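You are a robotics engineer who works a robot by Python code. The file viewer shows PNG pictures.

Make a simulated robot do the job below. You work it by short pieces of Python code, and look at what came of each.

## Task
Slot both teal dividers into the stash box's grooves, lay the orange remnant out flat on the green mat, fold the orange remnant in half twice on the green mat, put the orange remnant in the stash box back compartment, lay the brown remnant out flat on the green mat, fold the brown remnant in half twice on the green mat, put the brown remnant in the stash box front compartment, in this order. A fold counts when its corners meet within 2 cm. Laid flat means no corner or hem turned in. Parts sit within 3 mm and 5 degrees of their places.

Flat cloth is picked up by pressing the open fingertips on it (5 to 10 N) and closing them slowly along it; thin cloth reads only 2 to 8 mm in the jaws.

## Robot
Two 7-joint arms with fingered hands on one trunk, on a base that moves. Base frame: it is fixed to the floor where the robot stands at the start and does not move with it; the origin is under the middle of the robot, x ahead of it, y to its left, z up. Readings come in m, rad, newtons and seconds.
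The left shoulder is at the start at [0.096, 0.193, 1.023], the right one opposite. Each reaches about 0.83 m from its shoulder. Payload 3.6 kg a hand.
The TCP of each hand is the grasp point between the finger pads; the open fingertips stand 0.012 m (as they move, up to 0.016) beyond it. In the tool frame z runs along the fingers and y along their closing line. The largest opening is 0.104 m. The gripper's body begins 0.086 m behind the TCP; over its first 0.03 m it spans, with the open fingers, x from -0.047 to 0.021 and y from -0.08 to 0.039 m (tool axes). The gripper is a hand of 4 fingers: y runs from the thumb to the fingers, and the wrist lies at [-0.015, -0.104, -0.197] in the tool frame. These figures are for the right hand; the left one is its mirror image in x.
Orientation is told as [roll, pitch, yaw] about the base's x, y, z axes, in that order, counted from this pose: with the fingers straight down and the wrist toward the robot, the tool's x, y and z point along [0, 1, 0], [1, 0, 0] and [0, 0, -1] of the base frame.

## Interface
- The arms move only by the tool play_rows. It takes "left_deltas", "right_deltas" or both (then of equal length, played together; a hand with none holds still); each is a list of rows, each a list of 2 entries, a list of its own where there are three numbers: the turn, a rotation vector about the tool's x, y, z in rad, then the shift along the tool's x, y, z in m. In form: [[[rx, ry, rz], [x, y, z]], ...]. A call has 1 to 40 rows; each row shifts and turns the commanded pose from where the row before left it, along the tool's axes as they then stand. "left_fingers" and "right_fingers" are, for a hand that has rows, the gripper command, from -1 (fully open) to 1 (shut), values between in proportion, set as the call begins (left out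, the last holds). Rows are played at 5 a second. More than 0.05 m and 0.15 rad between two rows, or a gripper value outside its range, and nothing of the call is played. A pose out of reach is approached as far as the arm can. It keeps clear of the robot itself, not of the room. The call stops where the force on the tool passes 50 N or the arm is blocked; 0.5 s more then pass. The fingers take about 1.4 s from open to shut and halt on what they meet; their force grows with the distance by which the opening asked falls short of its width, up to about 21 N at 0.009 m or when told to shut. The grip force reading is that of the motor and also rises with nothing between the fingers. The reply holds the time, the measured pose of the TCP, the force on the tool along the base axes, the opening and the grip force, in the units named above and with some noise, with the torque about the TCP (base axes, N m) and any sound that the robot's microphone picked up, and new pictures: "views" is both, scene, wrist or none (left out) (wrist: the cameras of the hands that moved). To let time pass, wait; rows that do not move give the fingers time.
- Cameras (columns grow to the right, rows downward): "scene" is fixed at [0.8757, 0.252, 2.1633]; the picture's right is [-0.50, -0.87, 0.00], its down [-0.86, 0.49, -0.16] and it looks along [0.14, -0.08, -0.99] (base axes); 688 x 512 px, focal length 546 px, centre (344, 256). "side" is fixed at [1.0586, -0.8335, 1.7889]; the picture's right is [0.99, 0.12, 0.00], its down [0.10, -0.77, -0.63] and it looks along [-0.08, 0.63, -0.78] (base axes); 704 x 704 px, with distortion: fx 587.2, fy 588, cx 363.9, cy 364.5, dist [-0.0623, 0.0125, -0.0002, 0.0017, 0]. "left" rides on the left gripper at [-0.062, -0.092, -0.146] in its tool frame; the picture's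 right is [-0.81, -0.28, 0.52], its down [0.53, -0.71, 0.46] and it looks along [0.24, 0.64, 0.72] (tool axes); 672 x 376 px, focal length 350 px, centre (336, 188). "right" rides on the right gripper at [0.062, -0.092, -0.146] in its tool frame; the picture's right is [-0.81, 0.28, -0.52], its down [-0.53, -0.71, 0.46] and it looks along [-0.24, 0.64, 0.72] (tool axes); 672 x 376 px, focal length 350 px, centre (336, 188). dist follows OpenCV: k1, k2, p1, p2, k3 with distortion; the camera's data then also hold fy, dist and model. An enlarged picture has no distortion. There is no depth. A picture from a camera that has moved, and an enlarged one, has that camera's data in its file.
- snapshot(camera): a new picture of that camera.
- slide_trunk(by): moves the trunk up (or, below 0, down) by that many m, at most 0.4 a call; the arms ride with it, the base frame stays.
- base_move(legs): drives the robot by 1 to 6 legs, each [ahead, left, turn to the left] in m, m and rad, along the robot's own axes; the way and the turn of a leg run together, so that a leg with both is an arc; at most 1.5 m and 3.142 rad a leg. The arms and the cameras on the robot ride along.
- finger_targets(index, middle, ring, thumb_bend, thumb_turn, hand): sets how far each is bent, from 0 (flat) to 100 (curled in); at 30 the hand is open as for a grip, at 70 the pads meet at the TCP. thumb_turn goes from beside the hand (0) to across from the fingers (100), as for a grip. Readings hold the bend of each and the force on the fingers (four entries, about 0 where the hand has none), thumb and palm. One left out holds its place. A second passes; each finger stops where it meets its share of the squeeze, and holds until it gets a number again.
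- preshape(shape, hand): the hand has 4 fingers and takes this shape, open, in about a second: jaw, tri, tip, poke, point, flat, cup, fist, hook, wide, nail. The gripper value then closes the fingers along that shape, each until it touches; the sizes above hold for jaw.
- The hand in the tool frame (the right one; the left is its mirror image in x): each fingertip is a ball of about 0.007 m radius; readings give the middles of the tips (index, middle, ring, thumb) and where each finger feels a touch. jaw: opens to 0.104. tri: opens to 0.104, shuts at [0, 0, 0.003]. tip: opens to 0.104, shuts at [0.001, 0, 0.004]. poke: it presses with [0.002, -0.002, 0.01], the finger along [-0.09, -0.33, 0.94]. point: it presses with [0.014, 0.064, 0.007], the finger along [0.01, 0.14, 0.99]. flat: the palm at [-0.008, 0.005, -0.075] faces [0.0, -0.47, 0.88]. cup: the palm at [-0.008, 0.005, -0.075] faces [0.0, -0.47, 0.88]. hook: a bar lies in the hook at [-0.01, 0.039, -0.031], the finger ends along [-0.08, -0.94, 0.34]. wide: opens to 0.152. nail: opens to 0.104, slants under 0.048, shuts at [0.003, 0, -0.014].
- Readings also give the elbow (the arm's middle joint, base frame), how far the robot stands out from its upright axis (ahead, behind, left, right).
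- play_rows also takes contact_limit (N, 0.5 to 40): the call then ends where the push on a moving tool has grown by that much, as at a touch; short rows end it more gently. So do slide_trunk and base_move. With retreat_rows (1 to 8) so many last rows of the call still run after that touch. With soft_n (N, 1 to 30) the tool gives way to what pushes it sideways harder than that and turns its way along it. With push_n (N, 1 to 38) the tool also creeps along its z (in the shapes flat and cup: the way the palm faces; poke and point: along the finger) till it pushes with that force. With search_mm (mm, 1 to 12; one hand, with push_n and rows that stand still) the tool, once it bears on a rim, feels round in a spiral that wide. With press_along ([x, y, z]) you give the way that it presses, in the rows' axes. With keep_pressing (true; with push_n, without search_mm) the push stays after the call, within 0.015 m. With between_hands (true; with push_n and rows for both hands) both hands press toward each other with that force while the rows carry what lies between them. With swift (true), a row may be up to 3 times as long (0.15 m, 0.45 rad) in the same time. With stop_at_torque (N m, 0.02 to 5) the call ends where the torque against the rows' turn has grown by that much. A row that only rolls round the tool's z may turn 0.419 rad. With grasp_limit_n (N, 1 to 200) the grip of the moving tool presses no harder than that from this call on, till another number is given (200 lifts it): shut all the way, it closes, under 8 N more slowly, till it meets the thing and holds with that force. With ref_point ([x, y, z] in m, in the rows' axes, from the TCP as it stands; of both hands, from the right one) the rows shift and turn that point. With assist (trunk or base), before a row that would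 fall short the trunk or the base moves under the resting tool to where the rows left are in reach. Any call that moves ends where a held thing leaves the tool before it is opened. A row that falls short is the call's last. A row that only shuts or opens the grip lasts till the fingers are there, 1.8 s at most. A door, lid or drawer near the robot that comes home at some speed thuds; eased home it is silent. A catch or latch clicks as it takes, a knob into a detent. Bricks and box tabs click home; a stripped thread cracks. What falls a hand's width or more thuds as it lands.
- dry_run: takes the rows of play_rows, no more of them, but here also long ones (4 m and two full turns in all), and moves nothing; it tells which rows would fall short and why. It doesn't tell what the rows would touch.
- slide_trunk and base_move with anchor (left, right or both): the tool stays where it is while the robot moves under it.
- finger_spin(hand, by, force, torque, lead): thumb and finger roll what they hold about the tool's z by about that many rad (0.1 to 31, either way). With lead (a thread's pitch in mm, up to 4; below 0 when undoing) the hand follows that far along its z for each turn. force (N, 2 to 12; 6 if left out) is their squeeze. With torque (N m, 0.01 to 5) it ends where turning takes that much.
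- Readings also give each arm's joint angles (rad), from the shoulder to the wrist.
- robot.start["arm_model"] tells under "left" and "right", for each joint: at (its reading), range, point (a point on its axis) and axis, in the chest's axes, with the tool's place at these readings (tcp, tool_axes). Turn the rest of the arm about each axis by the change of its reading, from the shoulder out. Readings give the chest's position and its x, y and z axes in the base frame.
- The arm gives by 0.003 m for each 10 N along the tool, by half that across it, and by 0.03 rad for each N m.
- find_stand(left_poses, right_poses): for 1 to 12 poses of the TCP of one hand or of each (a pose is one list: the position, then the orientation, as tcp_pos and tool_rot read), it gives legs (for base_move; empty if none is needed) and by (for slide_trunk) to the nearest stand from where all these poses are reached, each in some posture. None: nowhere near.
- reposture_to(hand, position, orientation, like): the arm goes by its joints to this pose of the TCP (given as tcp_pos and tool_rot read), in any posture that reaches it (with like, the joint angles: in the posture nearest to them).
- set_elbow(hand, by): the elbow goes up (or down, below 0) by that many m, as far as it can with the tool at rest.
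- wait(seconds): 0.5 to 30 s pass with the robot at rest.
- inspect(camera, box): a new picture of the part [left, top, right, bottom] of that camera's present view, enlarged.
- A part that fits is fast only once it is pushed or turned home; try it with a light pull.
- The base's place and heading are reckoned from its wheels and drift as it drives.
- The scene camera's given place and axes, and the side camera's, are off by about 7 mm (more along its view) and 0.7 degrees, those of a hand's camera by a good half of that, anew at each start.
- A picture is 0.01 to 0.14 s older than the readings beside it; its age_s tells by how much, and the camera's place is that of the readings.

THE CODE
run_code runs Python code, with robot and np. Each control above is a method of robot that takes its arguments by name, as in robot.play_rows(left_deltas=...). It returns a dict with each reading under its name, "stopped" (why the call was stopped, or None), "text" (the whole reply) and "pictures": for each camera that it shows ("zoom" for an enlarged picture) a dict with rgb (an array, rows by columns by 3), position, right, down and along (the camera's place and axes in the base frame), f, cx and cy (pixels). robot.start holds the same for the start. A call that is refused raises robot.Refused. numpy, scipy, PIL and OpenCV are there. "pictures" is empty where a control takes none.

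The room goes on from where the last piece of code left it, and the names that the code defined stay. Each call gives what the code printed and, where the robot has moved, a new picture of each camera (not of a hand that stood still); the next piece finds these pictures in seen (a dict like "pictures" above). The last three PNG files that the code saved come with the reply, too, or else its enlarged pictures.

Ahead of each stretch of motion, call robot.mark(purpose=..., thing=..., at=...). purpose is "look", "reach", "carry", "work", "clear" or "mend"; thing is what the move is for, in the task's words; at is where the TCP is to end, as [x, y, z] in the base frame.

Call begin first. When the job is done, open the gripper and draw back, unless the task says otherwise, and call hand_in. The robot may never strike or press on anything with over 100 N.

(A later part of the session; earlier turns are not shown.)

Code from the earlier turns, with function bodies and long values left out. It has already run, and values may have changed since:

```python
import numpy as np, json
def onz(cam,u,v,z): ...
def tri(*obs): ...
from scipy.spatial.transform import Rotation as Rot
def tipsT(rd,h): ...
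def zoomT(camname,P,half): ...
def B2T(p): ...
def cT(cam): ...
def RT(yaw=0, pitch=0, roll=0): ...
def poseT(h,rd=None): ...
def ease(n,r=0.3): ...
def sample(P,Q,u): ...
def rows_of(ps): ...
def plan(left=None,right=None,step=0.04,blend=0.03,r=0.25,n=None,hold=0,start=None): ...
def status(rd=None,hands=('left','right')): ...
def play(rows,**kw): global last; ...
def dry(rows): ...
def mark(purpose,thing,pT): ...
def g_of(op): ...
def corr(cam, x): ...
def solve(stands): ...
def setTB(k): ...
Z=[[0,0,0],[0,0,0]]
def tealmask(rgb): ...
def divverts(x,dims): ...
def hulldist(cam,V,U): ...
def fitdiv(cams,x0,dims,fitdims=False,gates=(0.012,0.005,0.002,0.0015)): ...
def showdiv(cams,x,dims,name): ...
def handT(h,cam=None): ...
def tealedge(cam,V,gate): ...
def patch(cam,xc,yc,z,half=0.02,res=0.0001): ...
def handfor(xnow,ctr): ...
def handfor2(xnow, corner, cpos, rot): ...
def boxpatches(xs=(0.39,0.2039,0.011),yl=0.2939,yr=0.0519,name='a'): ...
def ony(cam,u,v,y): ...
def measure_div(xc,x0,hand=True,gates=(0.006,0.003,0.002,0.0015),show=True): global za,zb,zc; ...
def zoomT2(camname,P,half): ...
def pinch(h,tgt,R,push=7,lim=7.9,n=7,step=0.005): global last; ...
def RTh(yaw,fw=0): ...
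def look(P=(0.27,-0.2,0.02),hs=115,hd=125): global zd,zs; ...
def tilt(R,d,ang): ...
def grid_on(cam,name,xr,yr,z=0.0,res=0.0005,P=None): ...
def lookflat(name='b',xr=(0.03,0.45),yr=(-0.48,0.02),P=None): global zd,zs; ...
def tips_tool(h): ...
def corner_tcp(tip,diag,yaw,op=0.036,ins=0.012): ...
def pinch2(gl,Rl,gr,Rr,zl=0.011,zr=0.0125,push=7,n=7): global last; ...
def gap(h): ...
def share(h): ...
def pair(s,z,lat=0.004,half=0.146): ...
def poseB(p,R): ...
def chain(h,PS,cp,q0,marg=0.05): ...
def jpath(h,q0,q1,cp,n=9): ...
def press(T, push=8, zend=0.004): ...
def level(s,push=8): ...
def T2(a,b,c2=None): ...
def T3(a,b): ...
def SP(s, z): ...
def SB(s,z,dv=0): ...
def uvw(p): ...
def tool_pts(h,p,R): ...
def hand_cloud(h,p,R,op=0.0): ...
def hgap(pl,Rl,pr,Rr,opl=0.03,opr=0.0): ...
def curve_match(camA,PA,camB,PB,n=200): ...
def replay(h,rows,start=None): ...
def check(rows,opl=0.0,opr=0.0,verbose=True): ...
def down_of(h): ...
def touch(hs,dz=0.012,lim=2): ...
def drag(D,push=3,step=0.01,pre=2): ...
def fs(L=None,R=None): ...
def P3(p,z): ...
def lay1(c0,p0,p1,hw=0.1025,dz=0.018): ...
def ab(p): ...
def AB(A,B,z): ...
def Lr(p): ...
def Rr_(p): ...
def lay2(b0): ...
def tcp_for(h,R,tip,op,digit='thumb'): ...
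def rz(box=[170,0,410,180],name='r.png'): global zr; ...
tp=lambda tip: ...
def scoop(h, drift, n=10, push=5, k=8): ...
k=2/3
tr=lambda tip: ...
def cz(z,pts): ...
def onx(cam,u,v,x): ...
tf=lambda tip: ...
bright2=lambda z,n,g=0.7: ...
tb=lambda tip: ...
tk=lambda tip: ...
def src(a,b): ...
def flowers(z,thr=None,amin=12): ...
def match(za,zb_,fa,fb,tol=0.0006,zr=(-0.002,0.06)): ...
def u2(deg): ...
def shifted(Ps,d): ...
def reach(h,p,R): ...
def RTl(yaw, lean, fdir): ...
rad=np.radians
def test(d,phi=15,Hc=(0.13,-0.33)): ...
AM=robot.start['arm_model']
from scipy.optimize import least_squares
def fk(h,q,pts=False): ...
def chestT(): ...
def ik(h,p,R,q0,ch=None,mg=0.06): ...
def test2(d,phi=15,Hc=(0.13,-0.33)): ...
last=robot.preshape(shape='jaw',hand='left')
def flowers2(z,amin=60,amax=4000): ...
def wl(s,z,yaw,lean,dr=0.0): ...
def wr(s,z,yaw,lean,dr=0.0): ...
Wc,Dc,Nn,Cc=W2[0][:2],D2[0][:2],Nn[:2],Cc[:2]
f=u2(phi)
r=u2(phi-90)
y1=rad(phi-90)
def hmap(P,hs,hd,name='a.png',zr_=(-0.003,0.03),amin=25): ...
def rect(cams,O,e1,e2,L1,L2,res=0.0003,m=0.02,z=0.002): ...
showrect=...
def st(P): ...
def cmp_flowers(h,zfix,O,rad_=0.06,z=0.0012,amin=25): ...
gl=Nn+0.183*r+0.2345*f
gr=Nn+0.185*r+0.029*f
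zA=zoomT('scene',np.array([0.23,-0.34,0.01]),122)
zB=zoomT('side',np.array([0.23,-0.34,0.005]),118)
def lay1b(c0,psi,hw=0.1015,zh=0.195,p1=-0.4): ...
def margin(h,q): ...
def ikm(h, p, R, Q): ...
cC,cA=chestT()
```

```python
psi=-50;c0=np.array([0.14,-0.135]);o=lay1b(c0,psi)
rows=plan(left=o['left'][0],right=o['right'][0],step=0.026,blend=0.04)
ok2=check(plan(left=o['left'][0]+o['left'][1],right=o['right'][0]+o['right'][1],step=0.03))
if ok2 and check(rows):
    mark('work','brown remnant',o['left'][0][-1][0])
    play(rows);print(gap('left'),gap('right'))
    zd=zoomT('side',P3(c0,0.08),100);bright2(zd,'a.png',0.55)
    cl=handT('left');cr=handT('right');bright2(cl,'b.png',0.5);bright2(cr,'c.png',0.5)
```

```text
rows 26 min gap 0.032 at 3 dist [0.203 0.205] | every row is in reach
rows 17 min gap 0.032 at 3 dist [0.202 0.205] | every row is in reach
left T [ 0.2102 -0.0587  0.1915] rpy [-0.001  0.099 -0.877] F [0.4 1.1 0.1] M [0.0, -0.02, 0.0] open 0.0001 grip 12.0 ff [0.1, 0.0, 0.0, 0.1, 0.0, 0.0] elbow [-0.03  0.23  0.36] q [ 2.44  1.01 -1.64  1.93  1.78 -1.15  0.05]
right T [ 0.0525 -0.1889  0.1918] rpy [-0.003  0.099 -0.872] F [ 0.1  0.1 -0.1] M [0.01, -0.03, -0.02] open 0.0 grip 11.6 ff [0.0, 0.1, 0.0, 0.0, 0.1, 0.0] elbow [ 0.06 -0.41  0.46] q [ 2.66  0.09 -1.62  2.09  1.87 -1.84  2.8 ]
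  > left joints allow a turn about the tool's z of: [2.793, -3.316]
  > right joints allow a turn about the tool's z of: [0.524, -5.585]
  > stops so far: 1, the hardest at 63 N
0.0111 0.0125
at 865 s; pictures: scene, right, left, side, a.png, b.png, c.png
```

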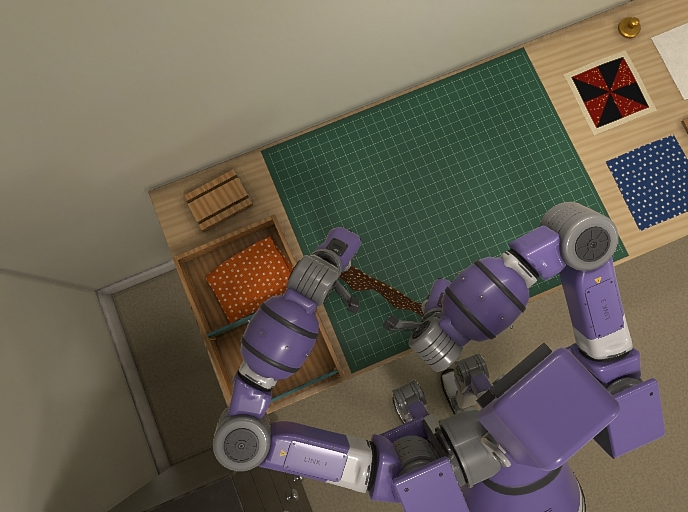

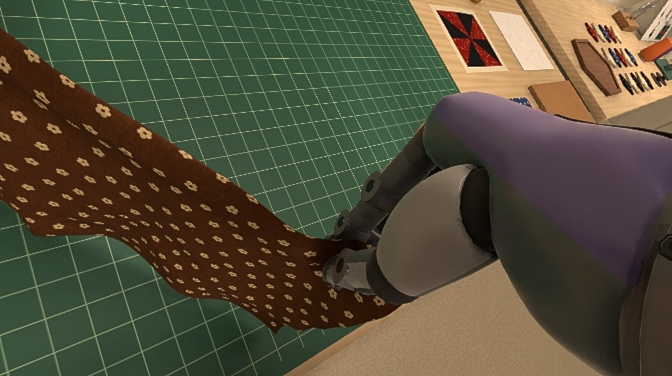

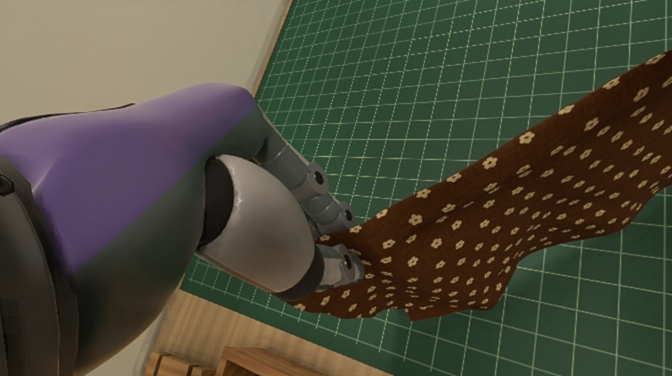

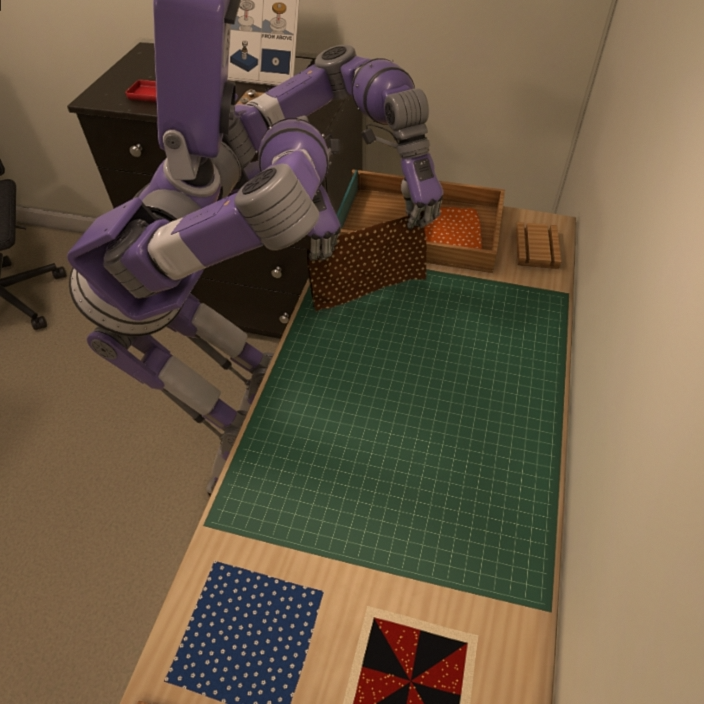

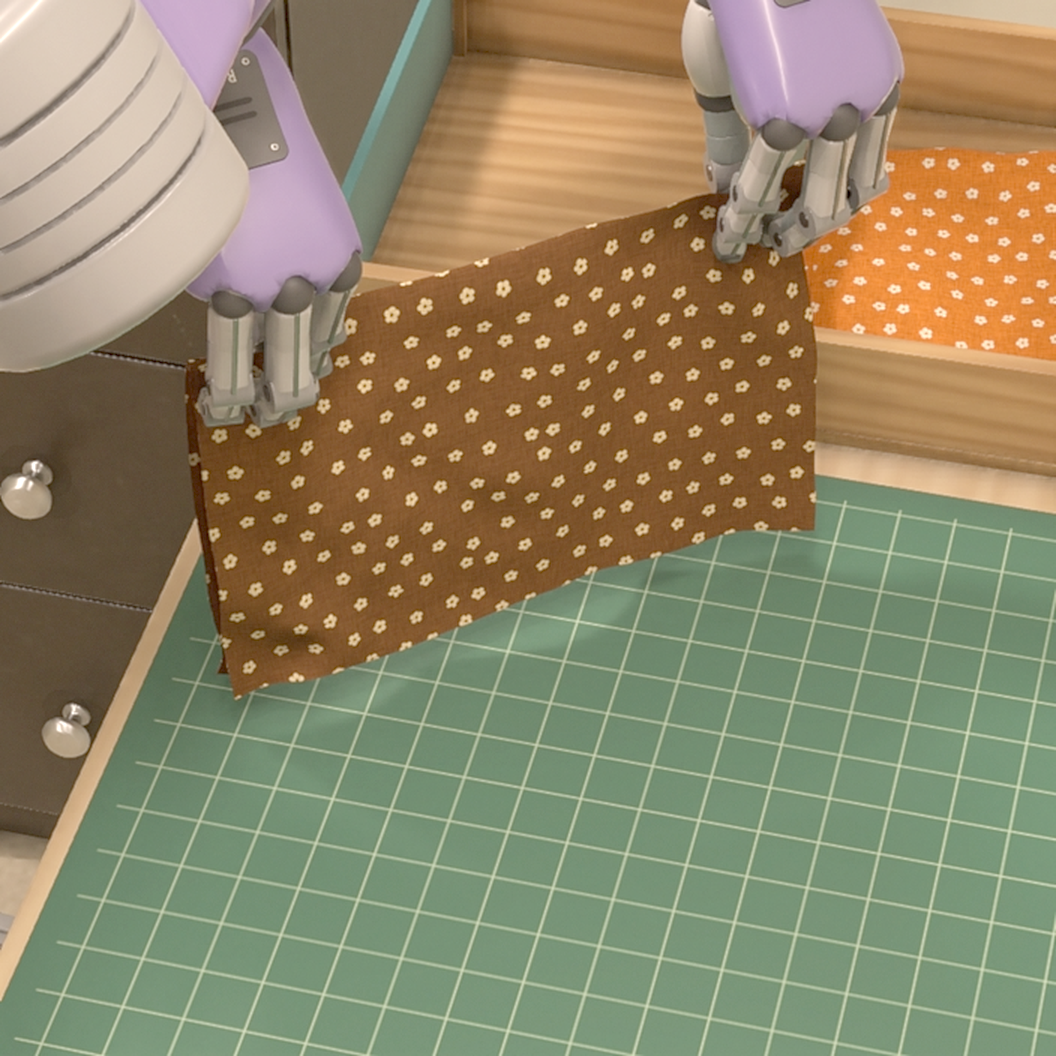

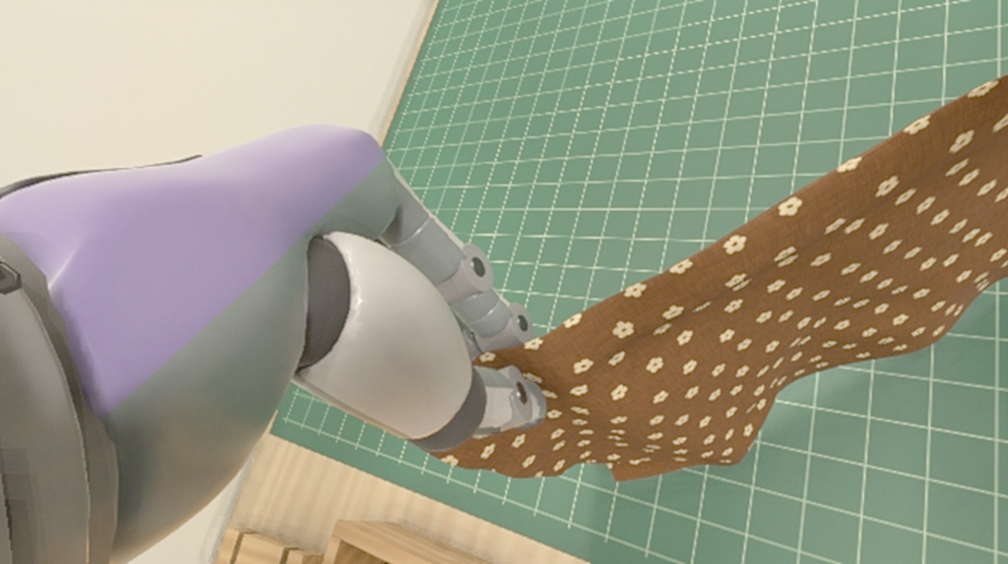

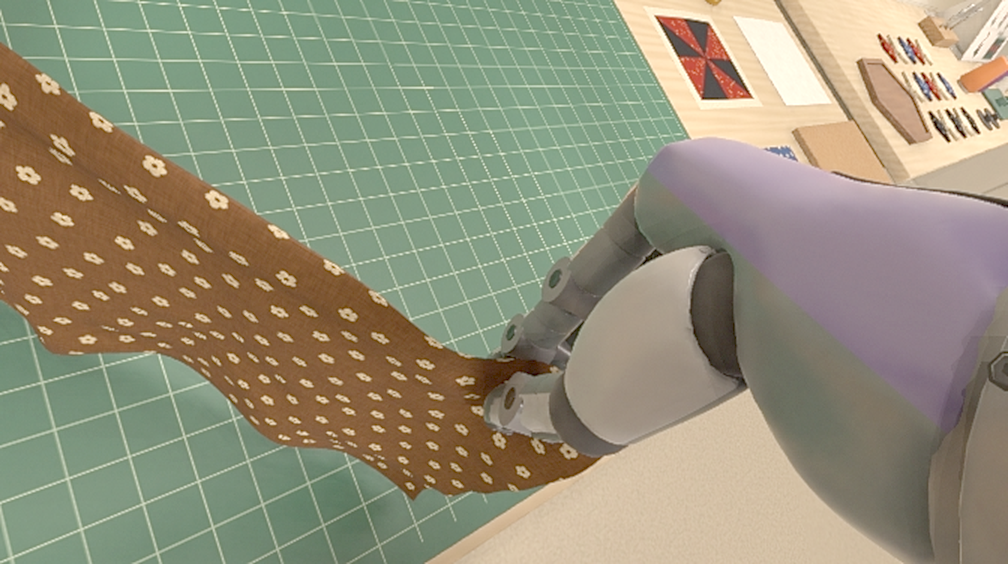

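```python
a1=u2(psi);b1=u2(psi+90)
def ab1(P): return np.array([(P[:2]-c0)@a1,(P[:2]-c0)@b1,P[2]]).round(4)
for nm,o_ in [('N',((cr,415*k,499*k),(zd,219/1.5,673/1.5))),('N/Rc?',((cr,415*k,499*k),(zd,235/1.5,699/1.5))),('far',((cl,617*k,481*k),(zd,814/1.5,530/1.5)))]:
    r_=tri(*o_);print(nm,ab1(r_[0]),r_[1])
for uv in [(235,699),(814,530),(520,602)]: print(uv,[ab1(onz(zd,uv[0]/1.5,uv[1]/1.5,z)) for z in(0.02,0.025,0.03,0.035)])
print(ab1(poseT('left')[0]),ab1(poseT('right')[0]))
z2=zoomT('side',P3(c0-0.125*b1,0.04),26);bright2(z2,'a.png',0.5)
z3=zoomT('side',P3(c0+0.125*b1,0.04),26);bright2(z3,'b.png',0.5)
```

```text
N [-0.0307 -0.1338  0.0306] [0.0008, 0.0008]
N/Rc? [-0.0266 -0.1336  0.0195] [0.005, 0.005]
far [-0.0196  0.1419  0.0034] [0.0091, 0.0091]
(235, 699) [array([-0.0229, -0.1297,  0.02  ]), array([-0.0183, -0.1312,  0.025 ]), array([-0.0138, -0.1328,  0.03  ]), array([-0.0092, -0.1343,  0.035 ])]
(814, 530) [array([-0.0049,  0.142 ,  0.02  ]), array([-0.0004,  0.139 ,  0.025 ]), array([0.0041, 0.1361, 0.03  ]), array([0.0085, 0.1331, 0.035 ])]
(520, 602) [array([-0.0218,  0.0046,  0.02  ]), array([-0.0173,  0.0024,  0.025 ]), array([-0.0127,  0.0001,  0.03  ]), array([-0.0082, -0.0021,  0.035 ])]
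[-0.0133  0.1028  0.1915] [-0.015  -0.1016  0.1918]
at 865 s; pictures: a.png, b.png
```

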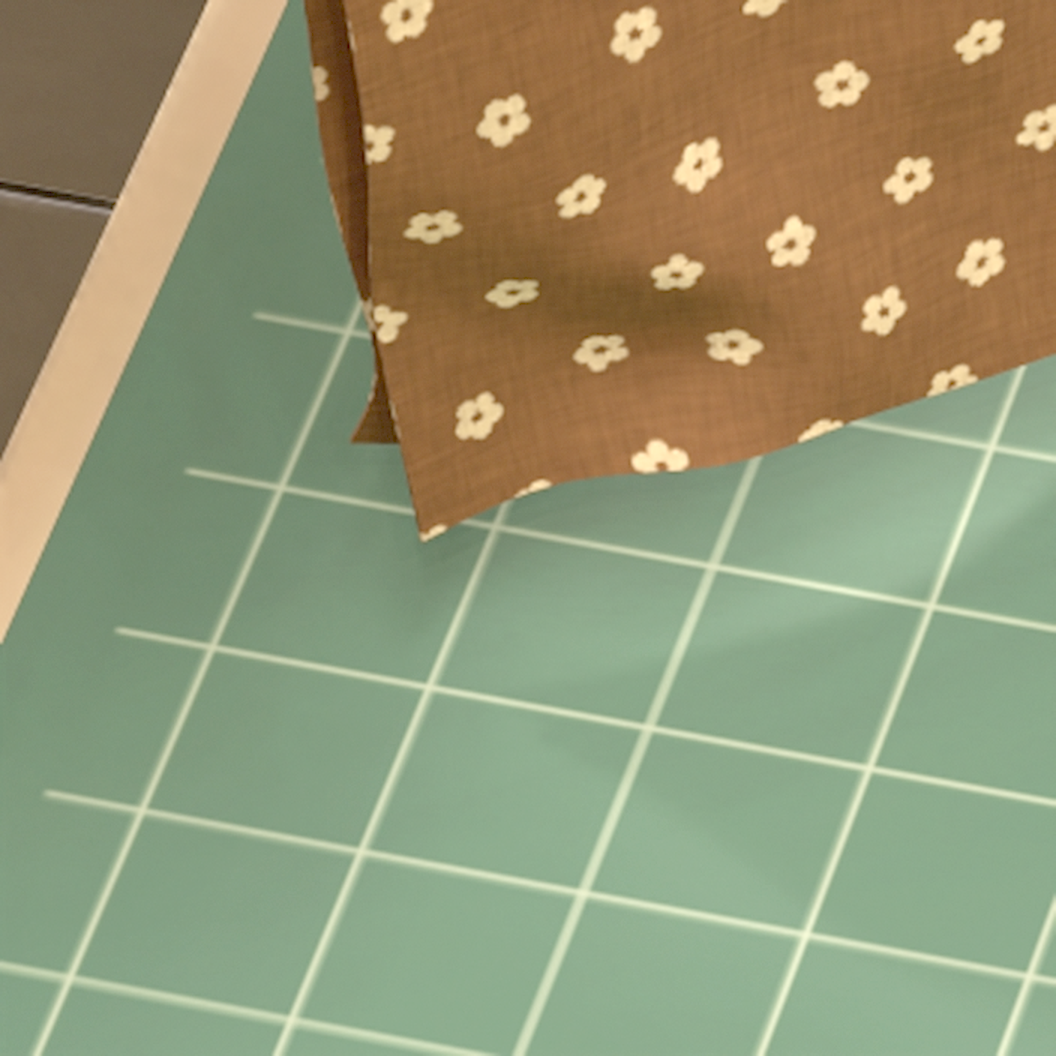

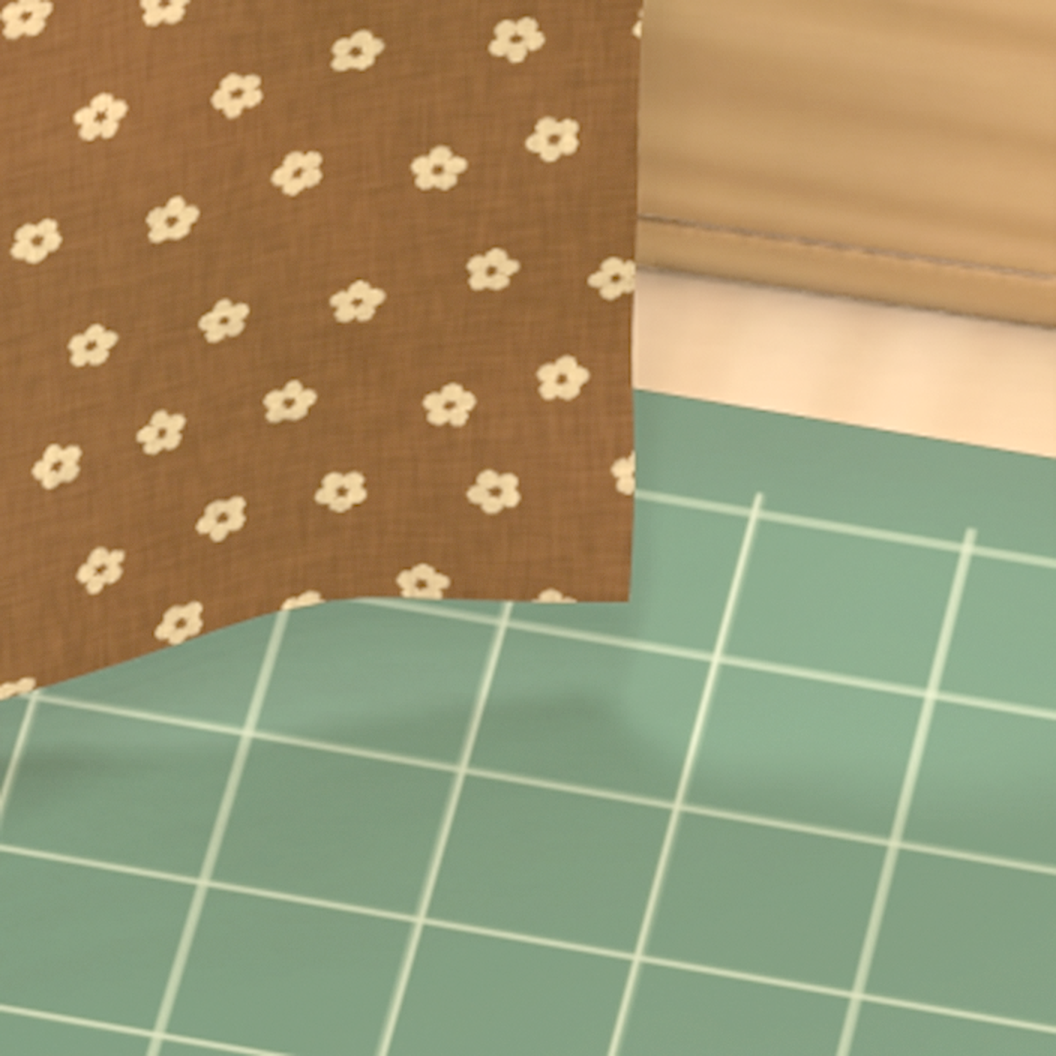

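```python
hw=0.1017;y=rad(psi)
def w1(h,a_,z,pt): return (P3(c0+a_*a1+(hw if h=='left' else -hw)*b1,z),RT(y,pt))
path=[(-0.01,0.169,-0.1),(0.03,0.149,-0.13),(0.06,0.129,-0.19),(0.10,0.093,-0.27)]
rows=plan(**{h:[w1(h,*x) for x in path] for h in('left','right')},step=0.018,blend=0.012)
if check(rows):
    mark('work','brown remnant',w1('left',0.185,0.021,0)[0])
    play(rows);print(gap('left'),gap('right'))
    zd=zoomT('side',P3(c0+0.04*a1,0.04),100);bright2(zd,'a.png',0.55)
    zb=zoomT('scene',P3(c0+0.04*a1,0.02),80);bright2(zb,'b.png',0.55)
```

```text
rows 11 min gap 0.033 at 2 dist [0.203 0.204] | every row is in reach
left T [ 0.281  -0.1446  0.0931] rpy [-0.002  0.27  -0.87 ] F [-0.2 -0.8 -0.2] M [0.02, -0.01, 0.02] open 0.0001 grip 11.7 ff [0.0, 0.0, 0.1, 0.0, 0.0, 0.0] elbow [0.07 0.12 0.33] q [ 2.27  0.55 -1.75  1.52  1.68 -1.1   0.08]
right T [ 0.1274 -0.2778  0.0923] rpy [ 0.004  0.268 -0.872] F [ 0.9 -0.1 -0.5] M [0.03, -0.03, 0.01] open 0.0 grip 11.7 ff [0.0, 0.1, 0.0, 0.1, 0.0, 0.0] elbow [ 0.07 -0.53  0.38] q [ 2.45  0.5  -1.85  2.18  1.51 -1.61  2.52]
  > left joints allow a turn about the tool's z of: [1.222, -1.396]
  > right joints allow a turn about the tool's z of: [1.396, -5.061]
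  > stops so far: 1, the hardest at 63 N
0.0111 0.0125
at 868 s; pictures: scene, right, left, side, a.png, b.png
```

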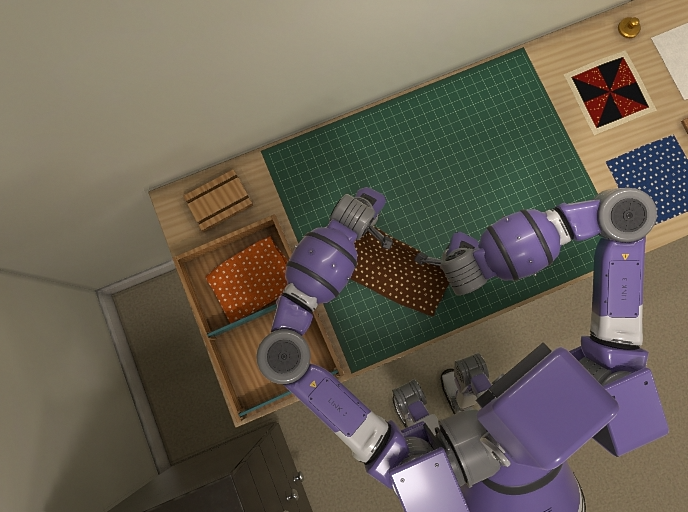

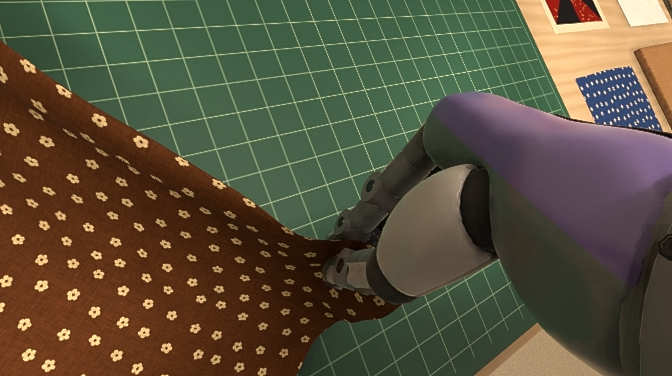

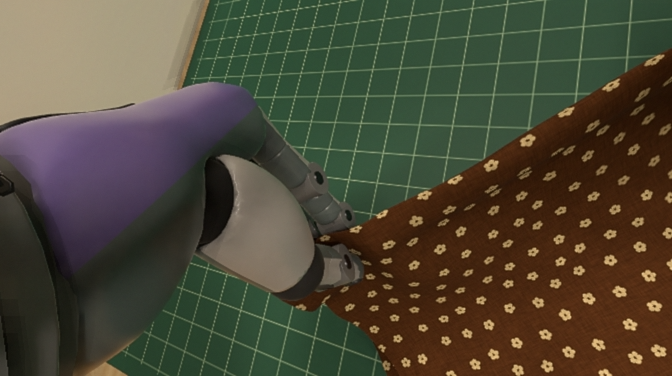

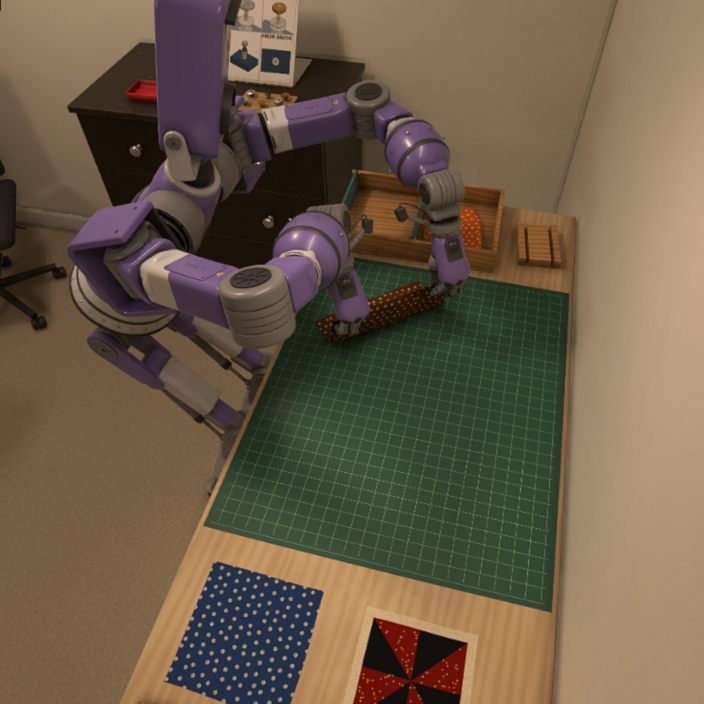

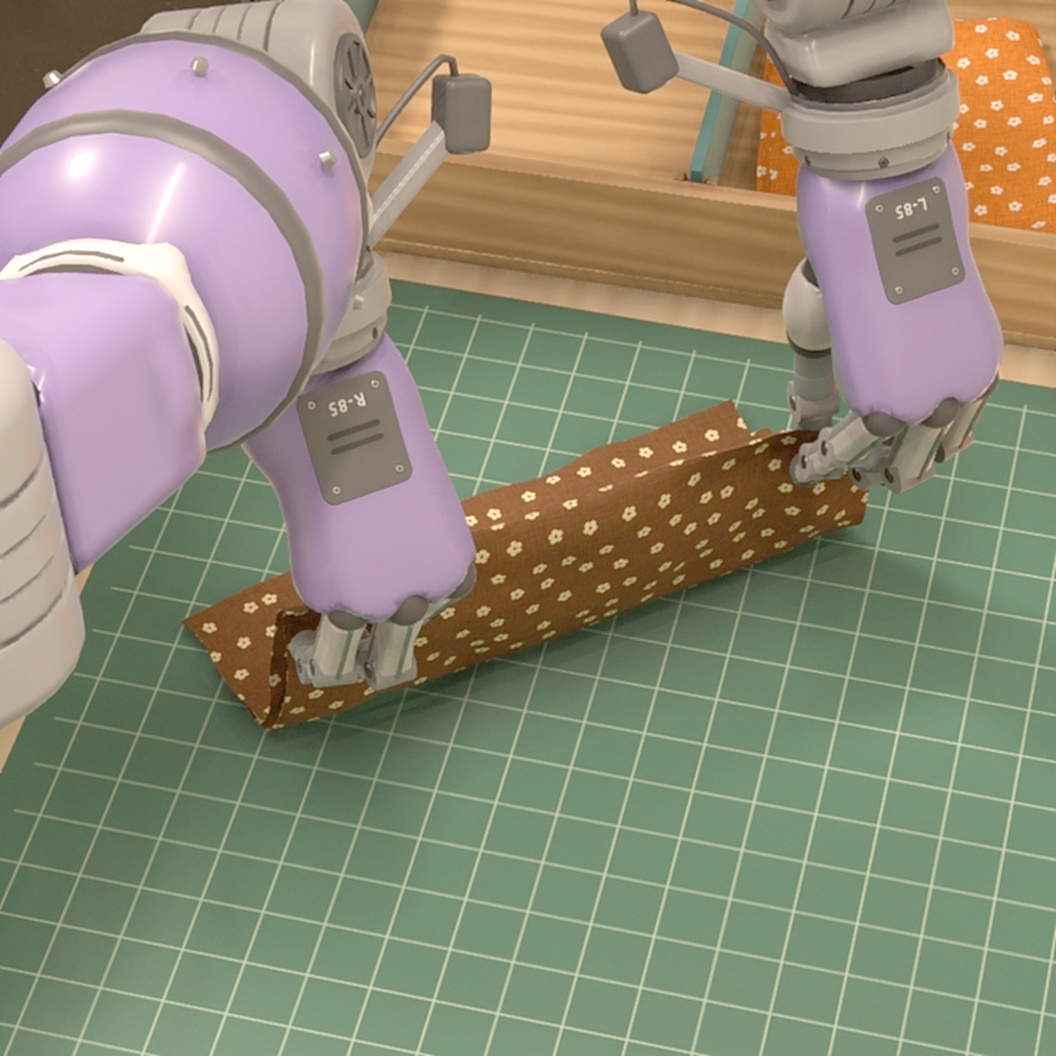

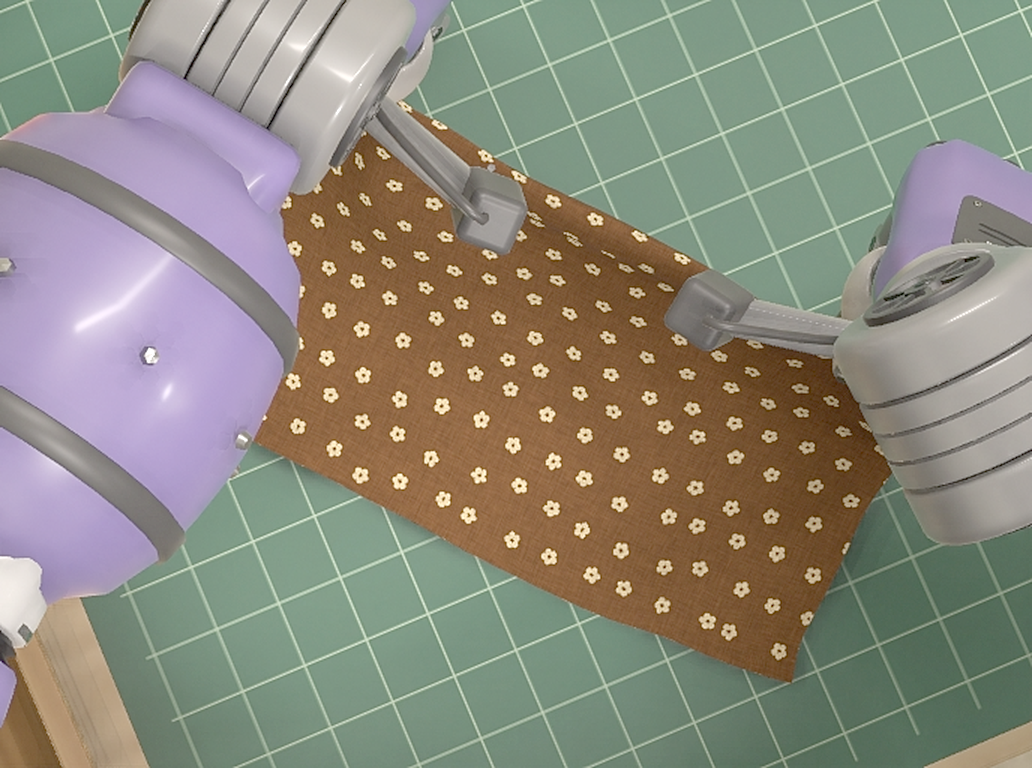

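```python
z3=zoomT('side',P3(c0+0.135*b1+0.015*a1,0.005),22);bright2(z3,'a.png',0.5)
z2=zoomT('side',P3(c0-0.135*b1+0.02*a1,0.005),24);bright2(z2,'b.png',0.5)
print(ab1(onz(zd,732/1.5,400/1.5,0.008)),ab1(onz(zd,770/1.5,428/1.5,0.002)),ab1(tri((zd,183/1.5,621/1.5),(zb,793/1.5,682/1.5))[0]))
```

```text
[-0.022   0.1321  0.008 ] [-0.004  0.142  0.002] [-0.0102 -0.1409  0.0038]
at 868 s; pictures: a.png, b.png
```

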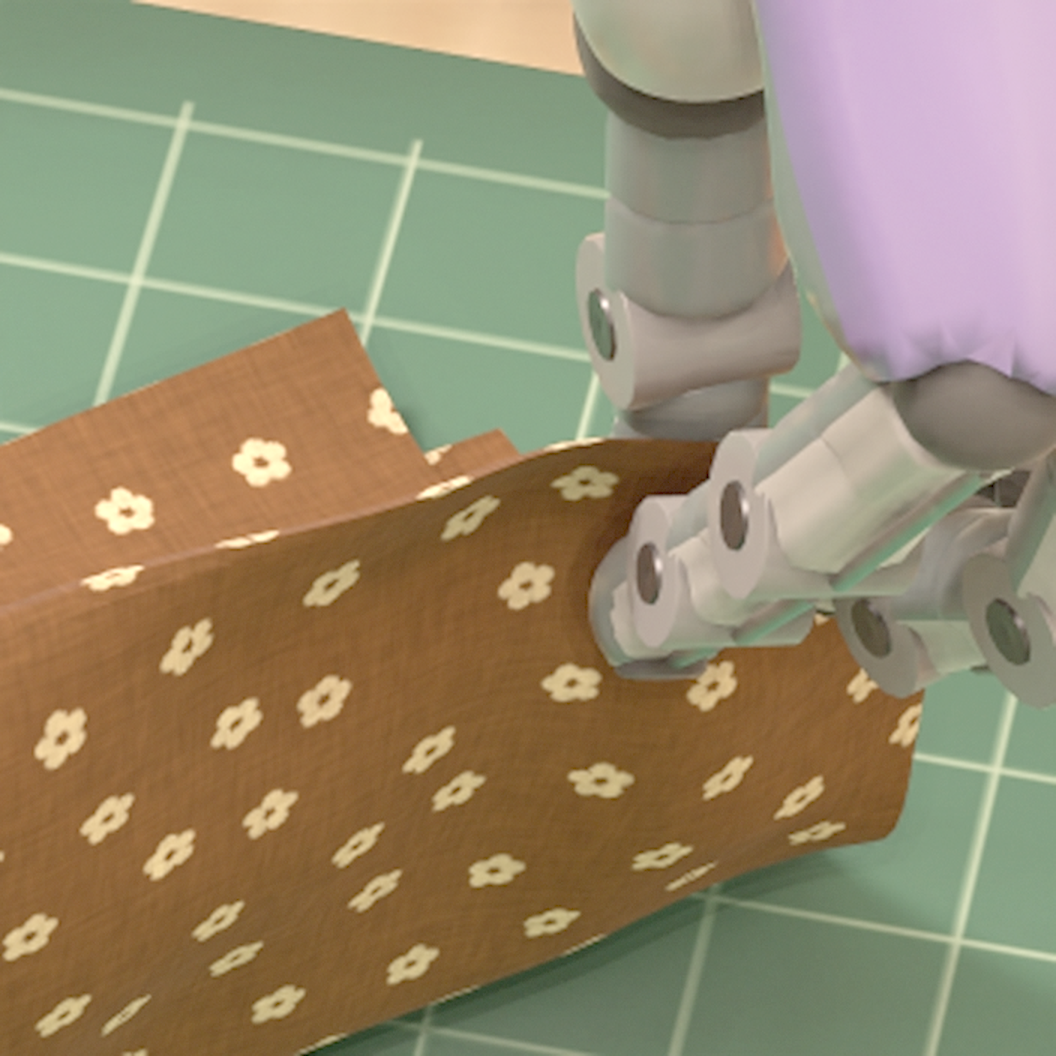

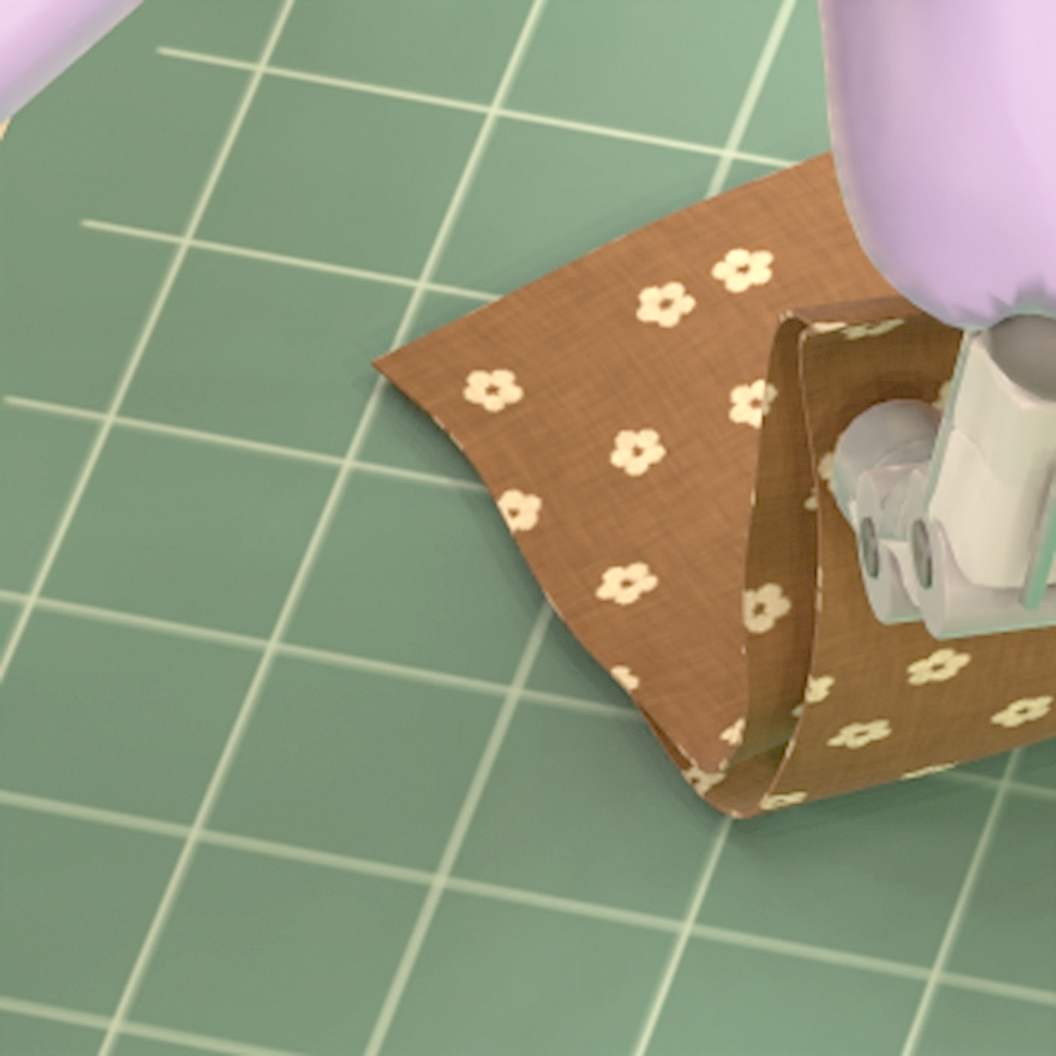

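```python
path=[(0.135,0.058,-0.34),(0.165,0.031,-0.38),(0.187,0.0215,-0.4)]
rows=plan(**{h:[w1(h,*x) for x in path] for h in('left','right')},step=0.016,blend=0.012)
if check(rows):
    play(rows);print(gap('left'),gap('right'))
    P=P3(c0+0.11*a1,0.004)
    zA=zoomT('scene',P,90);zB=zoomT('side',P,90)
    showrect([zA,zB],c0-0.1375*b1,a1,b1,0.21,0.275,z=0.003,res=0.00025)
```

```text
rows 9 min gap 0.033 at 3 dist [0.203 0.203] | every row is in reach
left T [ 0.3366 -0.2136  0.0227] rpy [ 0.     0.396 -0.873] F [ 0.3  0.9 -0.4] M [-0.02, 0.01, 0.01] open 0.0001 grip 12.4 ff [0.0, 0.0, 0.0, 0.0, 0.1, 0.1] elbow [ 0.1  -0.02  0.29] q [ 2.1   0.1  -1.77  0.85  1.72 -1.16 -0.14]
right T [ 0.1809 -0.3426  0.0236] rpy [ 0.003  0.4   -0.87 ] F [-0.2 -0.4  0.5] M [-0.01, 0.03, 0.0] open 0.0 grip 12.1 ff [0.0, 0.1, 0.0, 0.0, 0.1, 0.0] elbow [ 0.04 -0.59  0.33] q [ 2.29  0.71 -1.96  2.    1.37 -1.4   2.18]
  > left joints allow a turn about the tool's z of: [0.349, -1.047]
  > right joints allow a turn about the tool's z of: [1.745, -1.396]
  > stops so far: 1, the hardest at 63 N
0.0114 0.0118
at 872 s; pictures: scene, right, left, side, a.png, b.png
```

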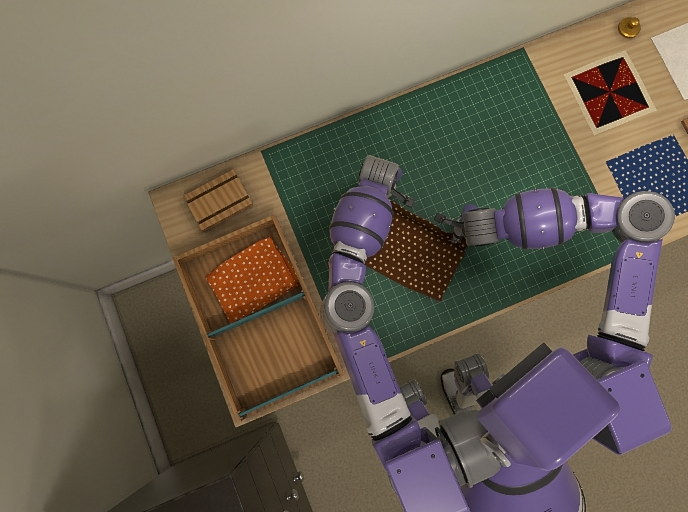

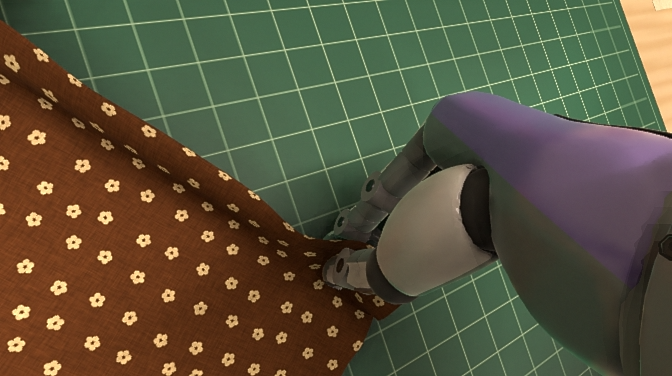

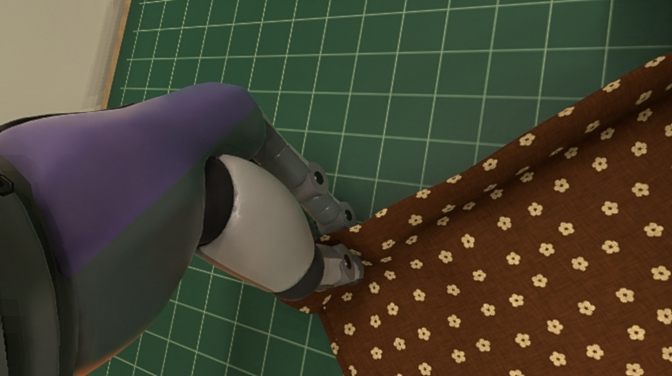

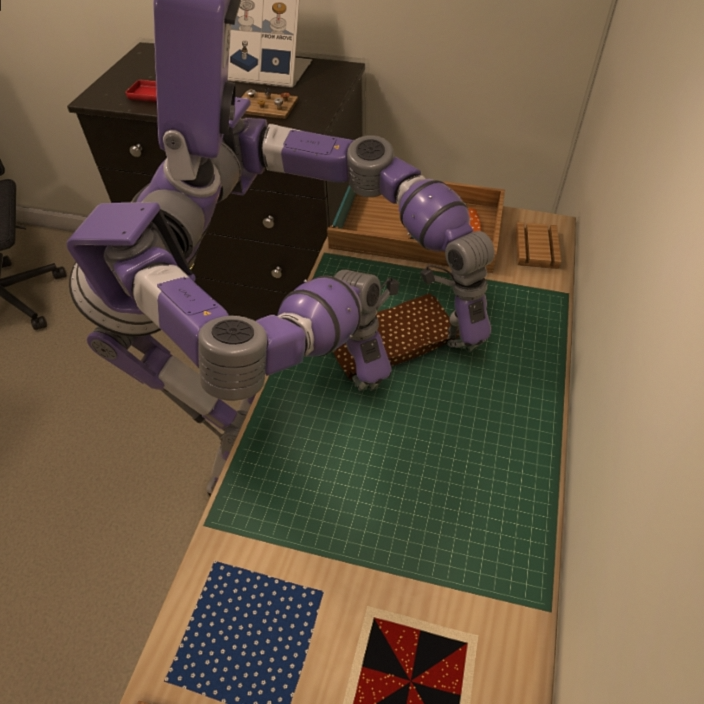

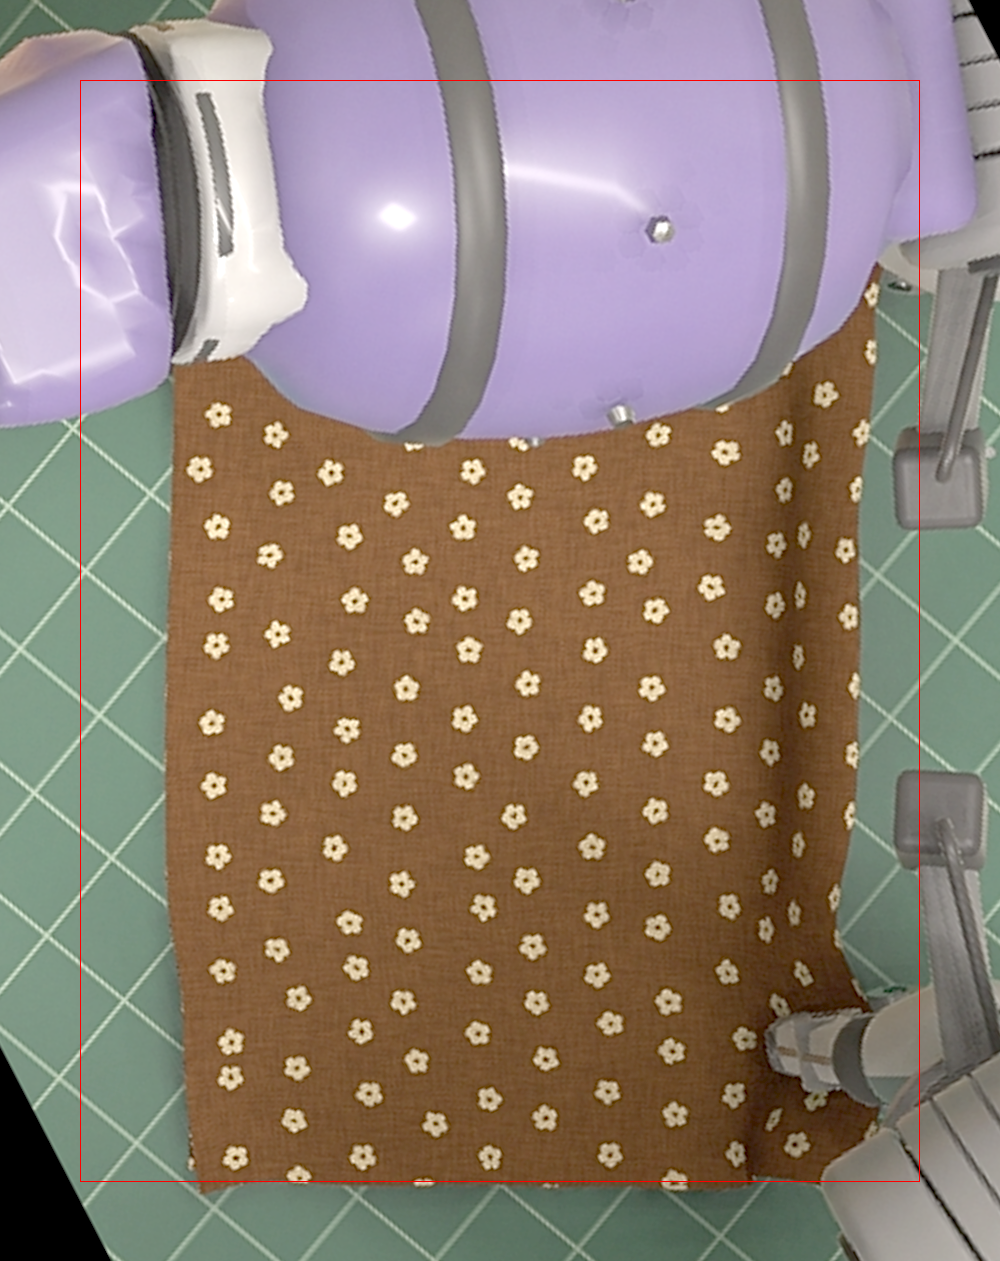

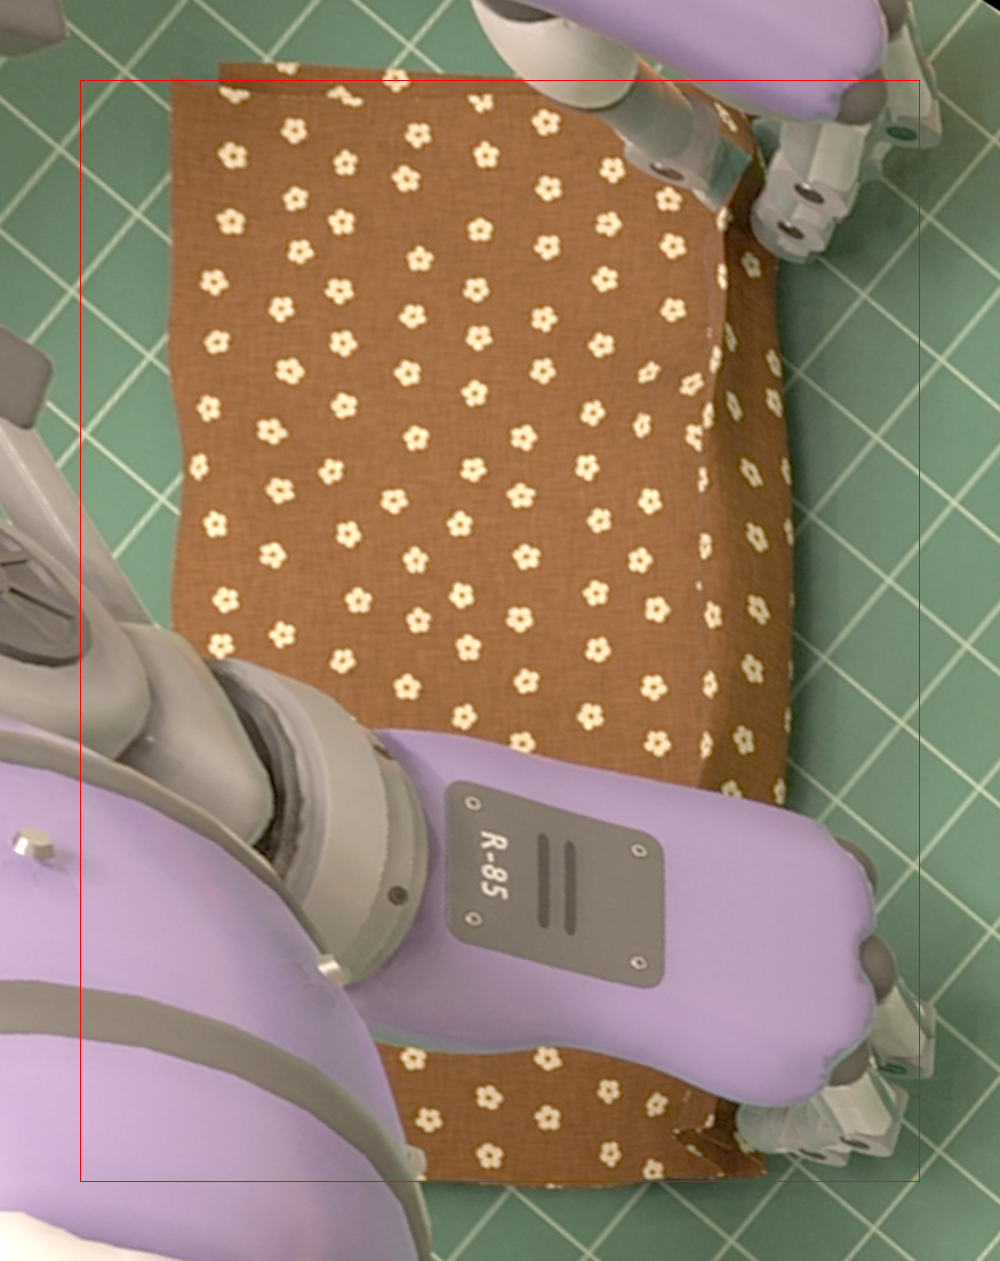

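```python
W={}
for h in('left','right'):
    p,R=poseT(h);q=p-0.016*R[:,1];q[2]-=0.004
    W[h]=[(q,R),(q+P3(0.03*a1,0.003),RT(y,-0.3)),(q+P3(0.036*a1,0.05),RT(y,-0.1))]
rows=plan(**W,step=0.016,blend=0.008)
if check(rows,0.032,0.032):
    mark('clear','brown remnant',W['left'][-1][0])
    play(rows,left_fingers=g_of(0.032),right_fingers=g_of(0.032))
    P=P3(c0+0.11*a1,0.004)
    zA=zoomT('scene',P,90);zB=zoomT('side',P,90)
    showrect([zA,zB],c0-0.1375*b1,a1,b1,0.21,0.275,z=0.003,res=0.00025)
```

```text
rows 9 min gap 0.032 at 2 dist [0.202 0.202] | every row is in reach
left T [ 0.3508 -0.229   0.0756] rpy [-0.001  0.102 -0.87 ] F [-0.6  0.6  0.1] M [0.03, 0.01, 0.03] open 0.0323 grip 0.0 ff [0.0, 0.1, 0.1, 0.0, 0.1, 0.1] elbow [0.1  0.04 0.31] q [ 2.15  0.3  -1.7   1.16  1.66 -0.94 -0.02]
right T [ 0.1955 -0.3593  0.073 ] rpy [-0.003  0.097 -0.874] F [-0.9  0.1  0.2] M [-0.02, 0.02, 0.0] open 0.0336 grip 0.1 ff [0.1, 0.1, 0.0, 0.0, 0.0, 0.0] elbow [ 0.05 -0.57  0.37] q [ 2.43  0.62 -2.    2.08  1.27 -1.61  2.33]
  > left joints allow a turn about the tool's z of: [0.698, -1.396]
  > right joints allow a turn about the tool's z of: [1.047, -4.887]
  > stops so far: 1, the hardest at 63 N
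at 876 s; pictures: scene, right, left, side, a.png, b.png
```

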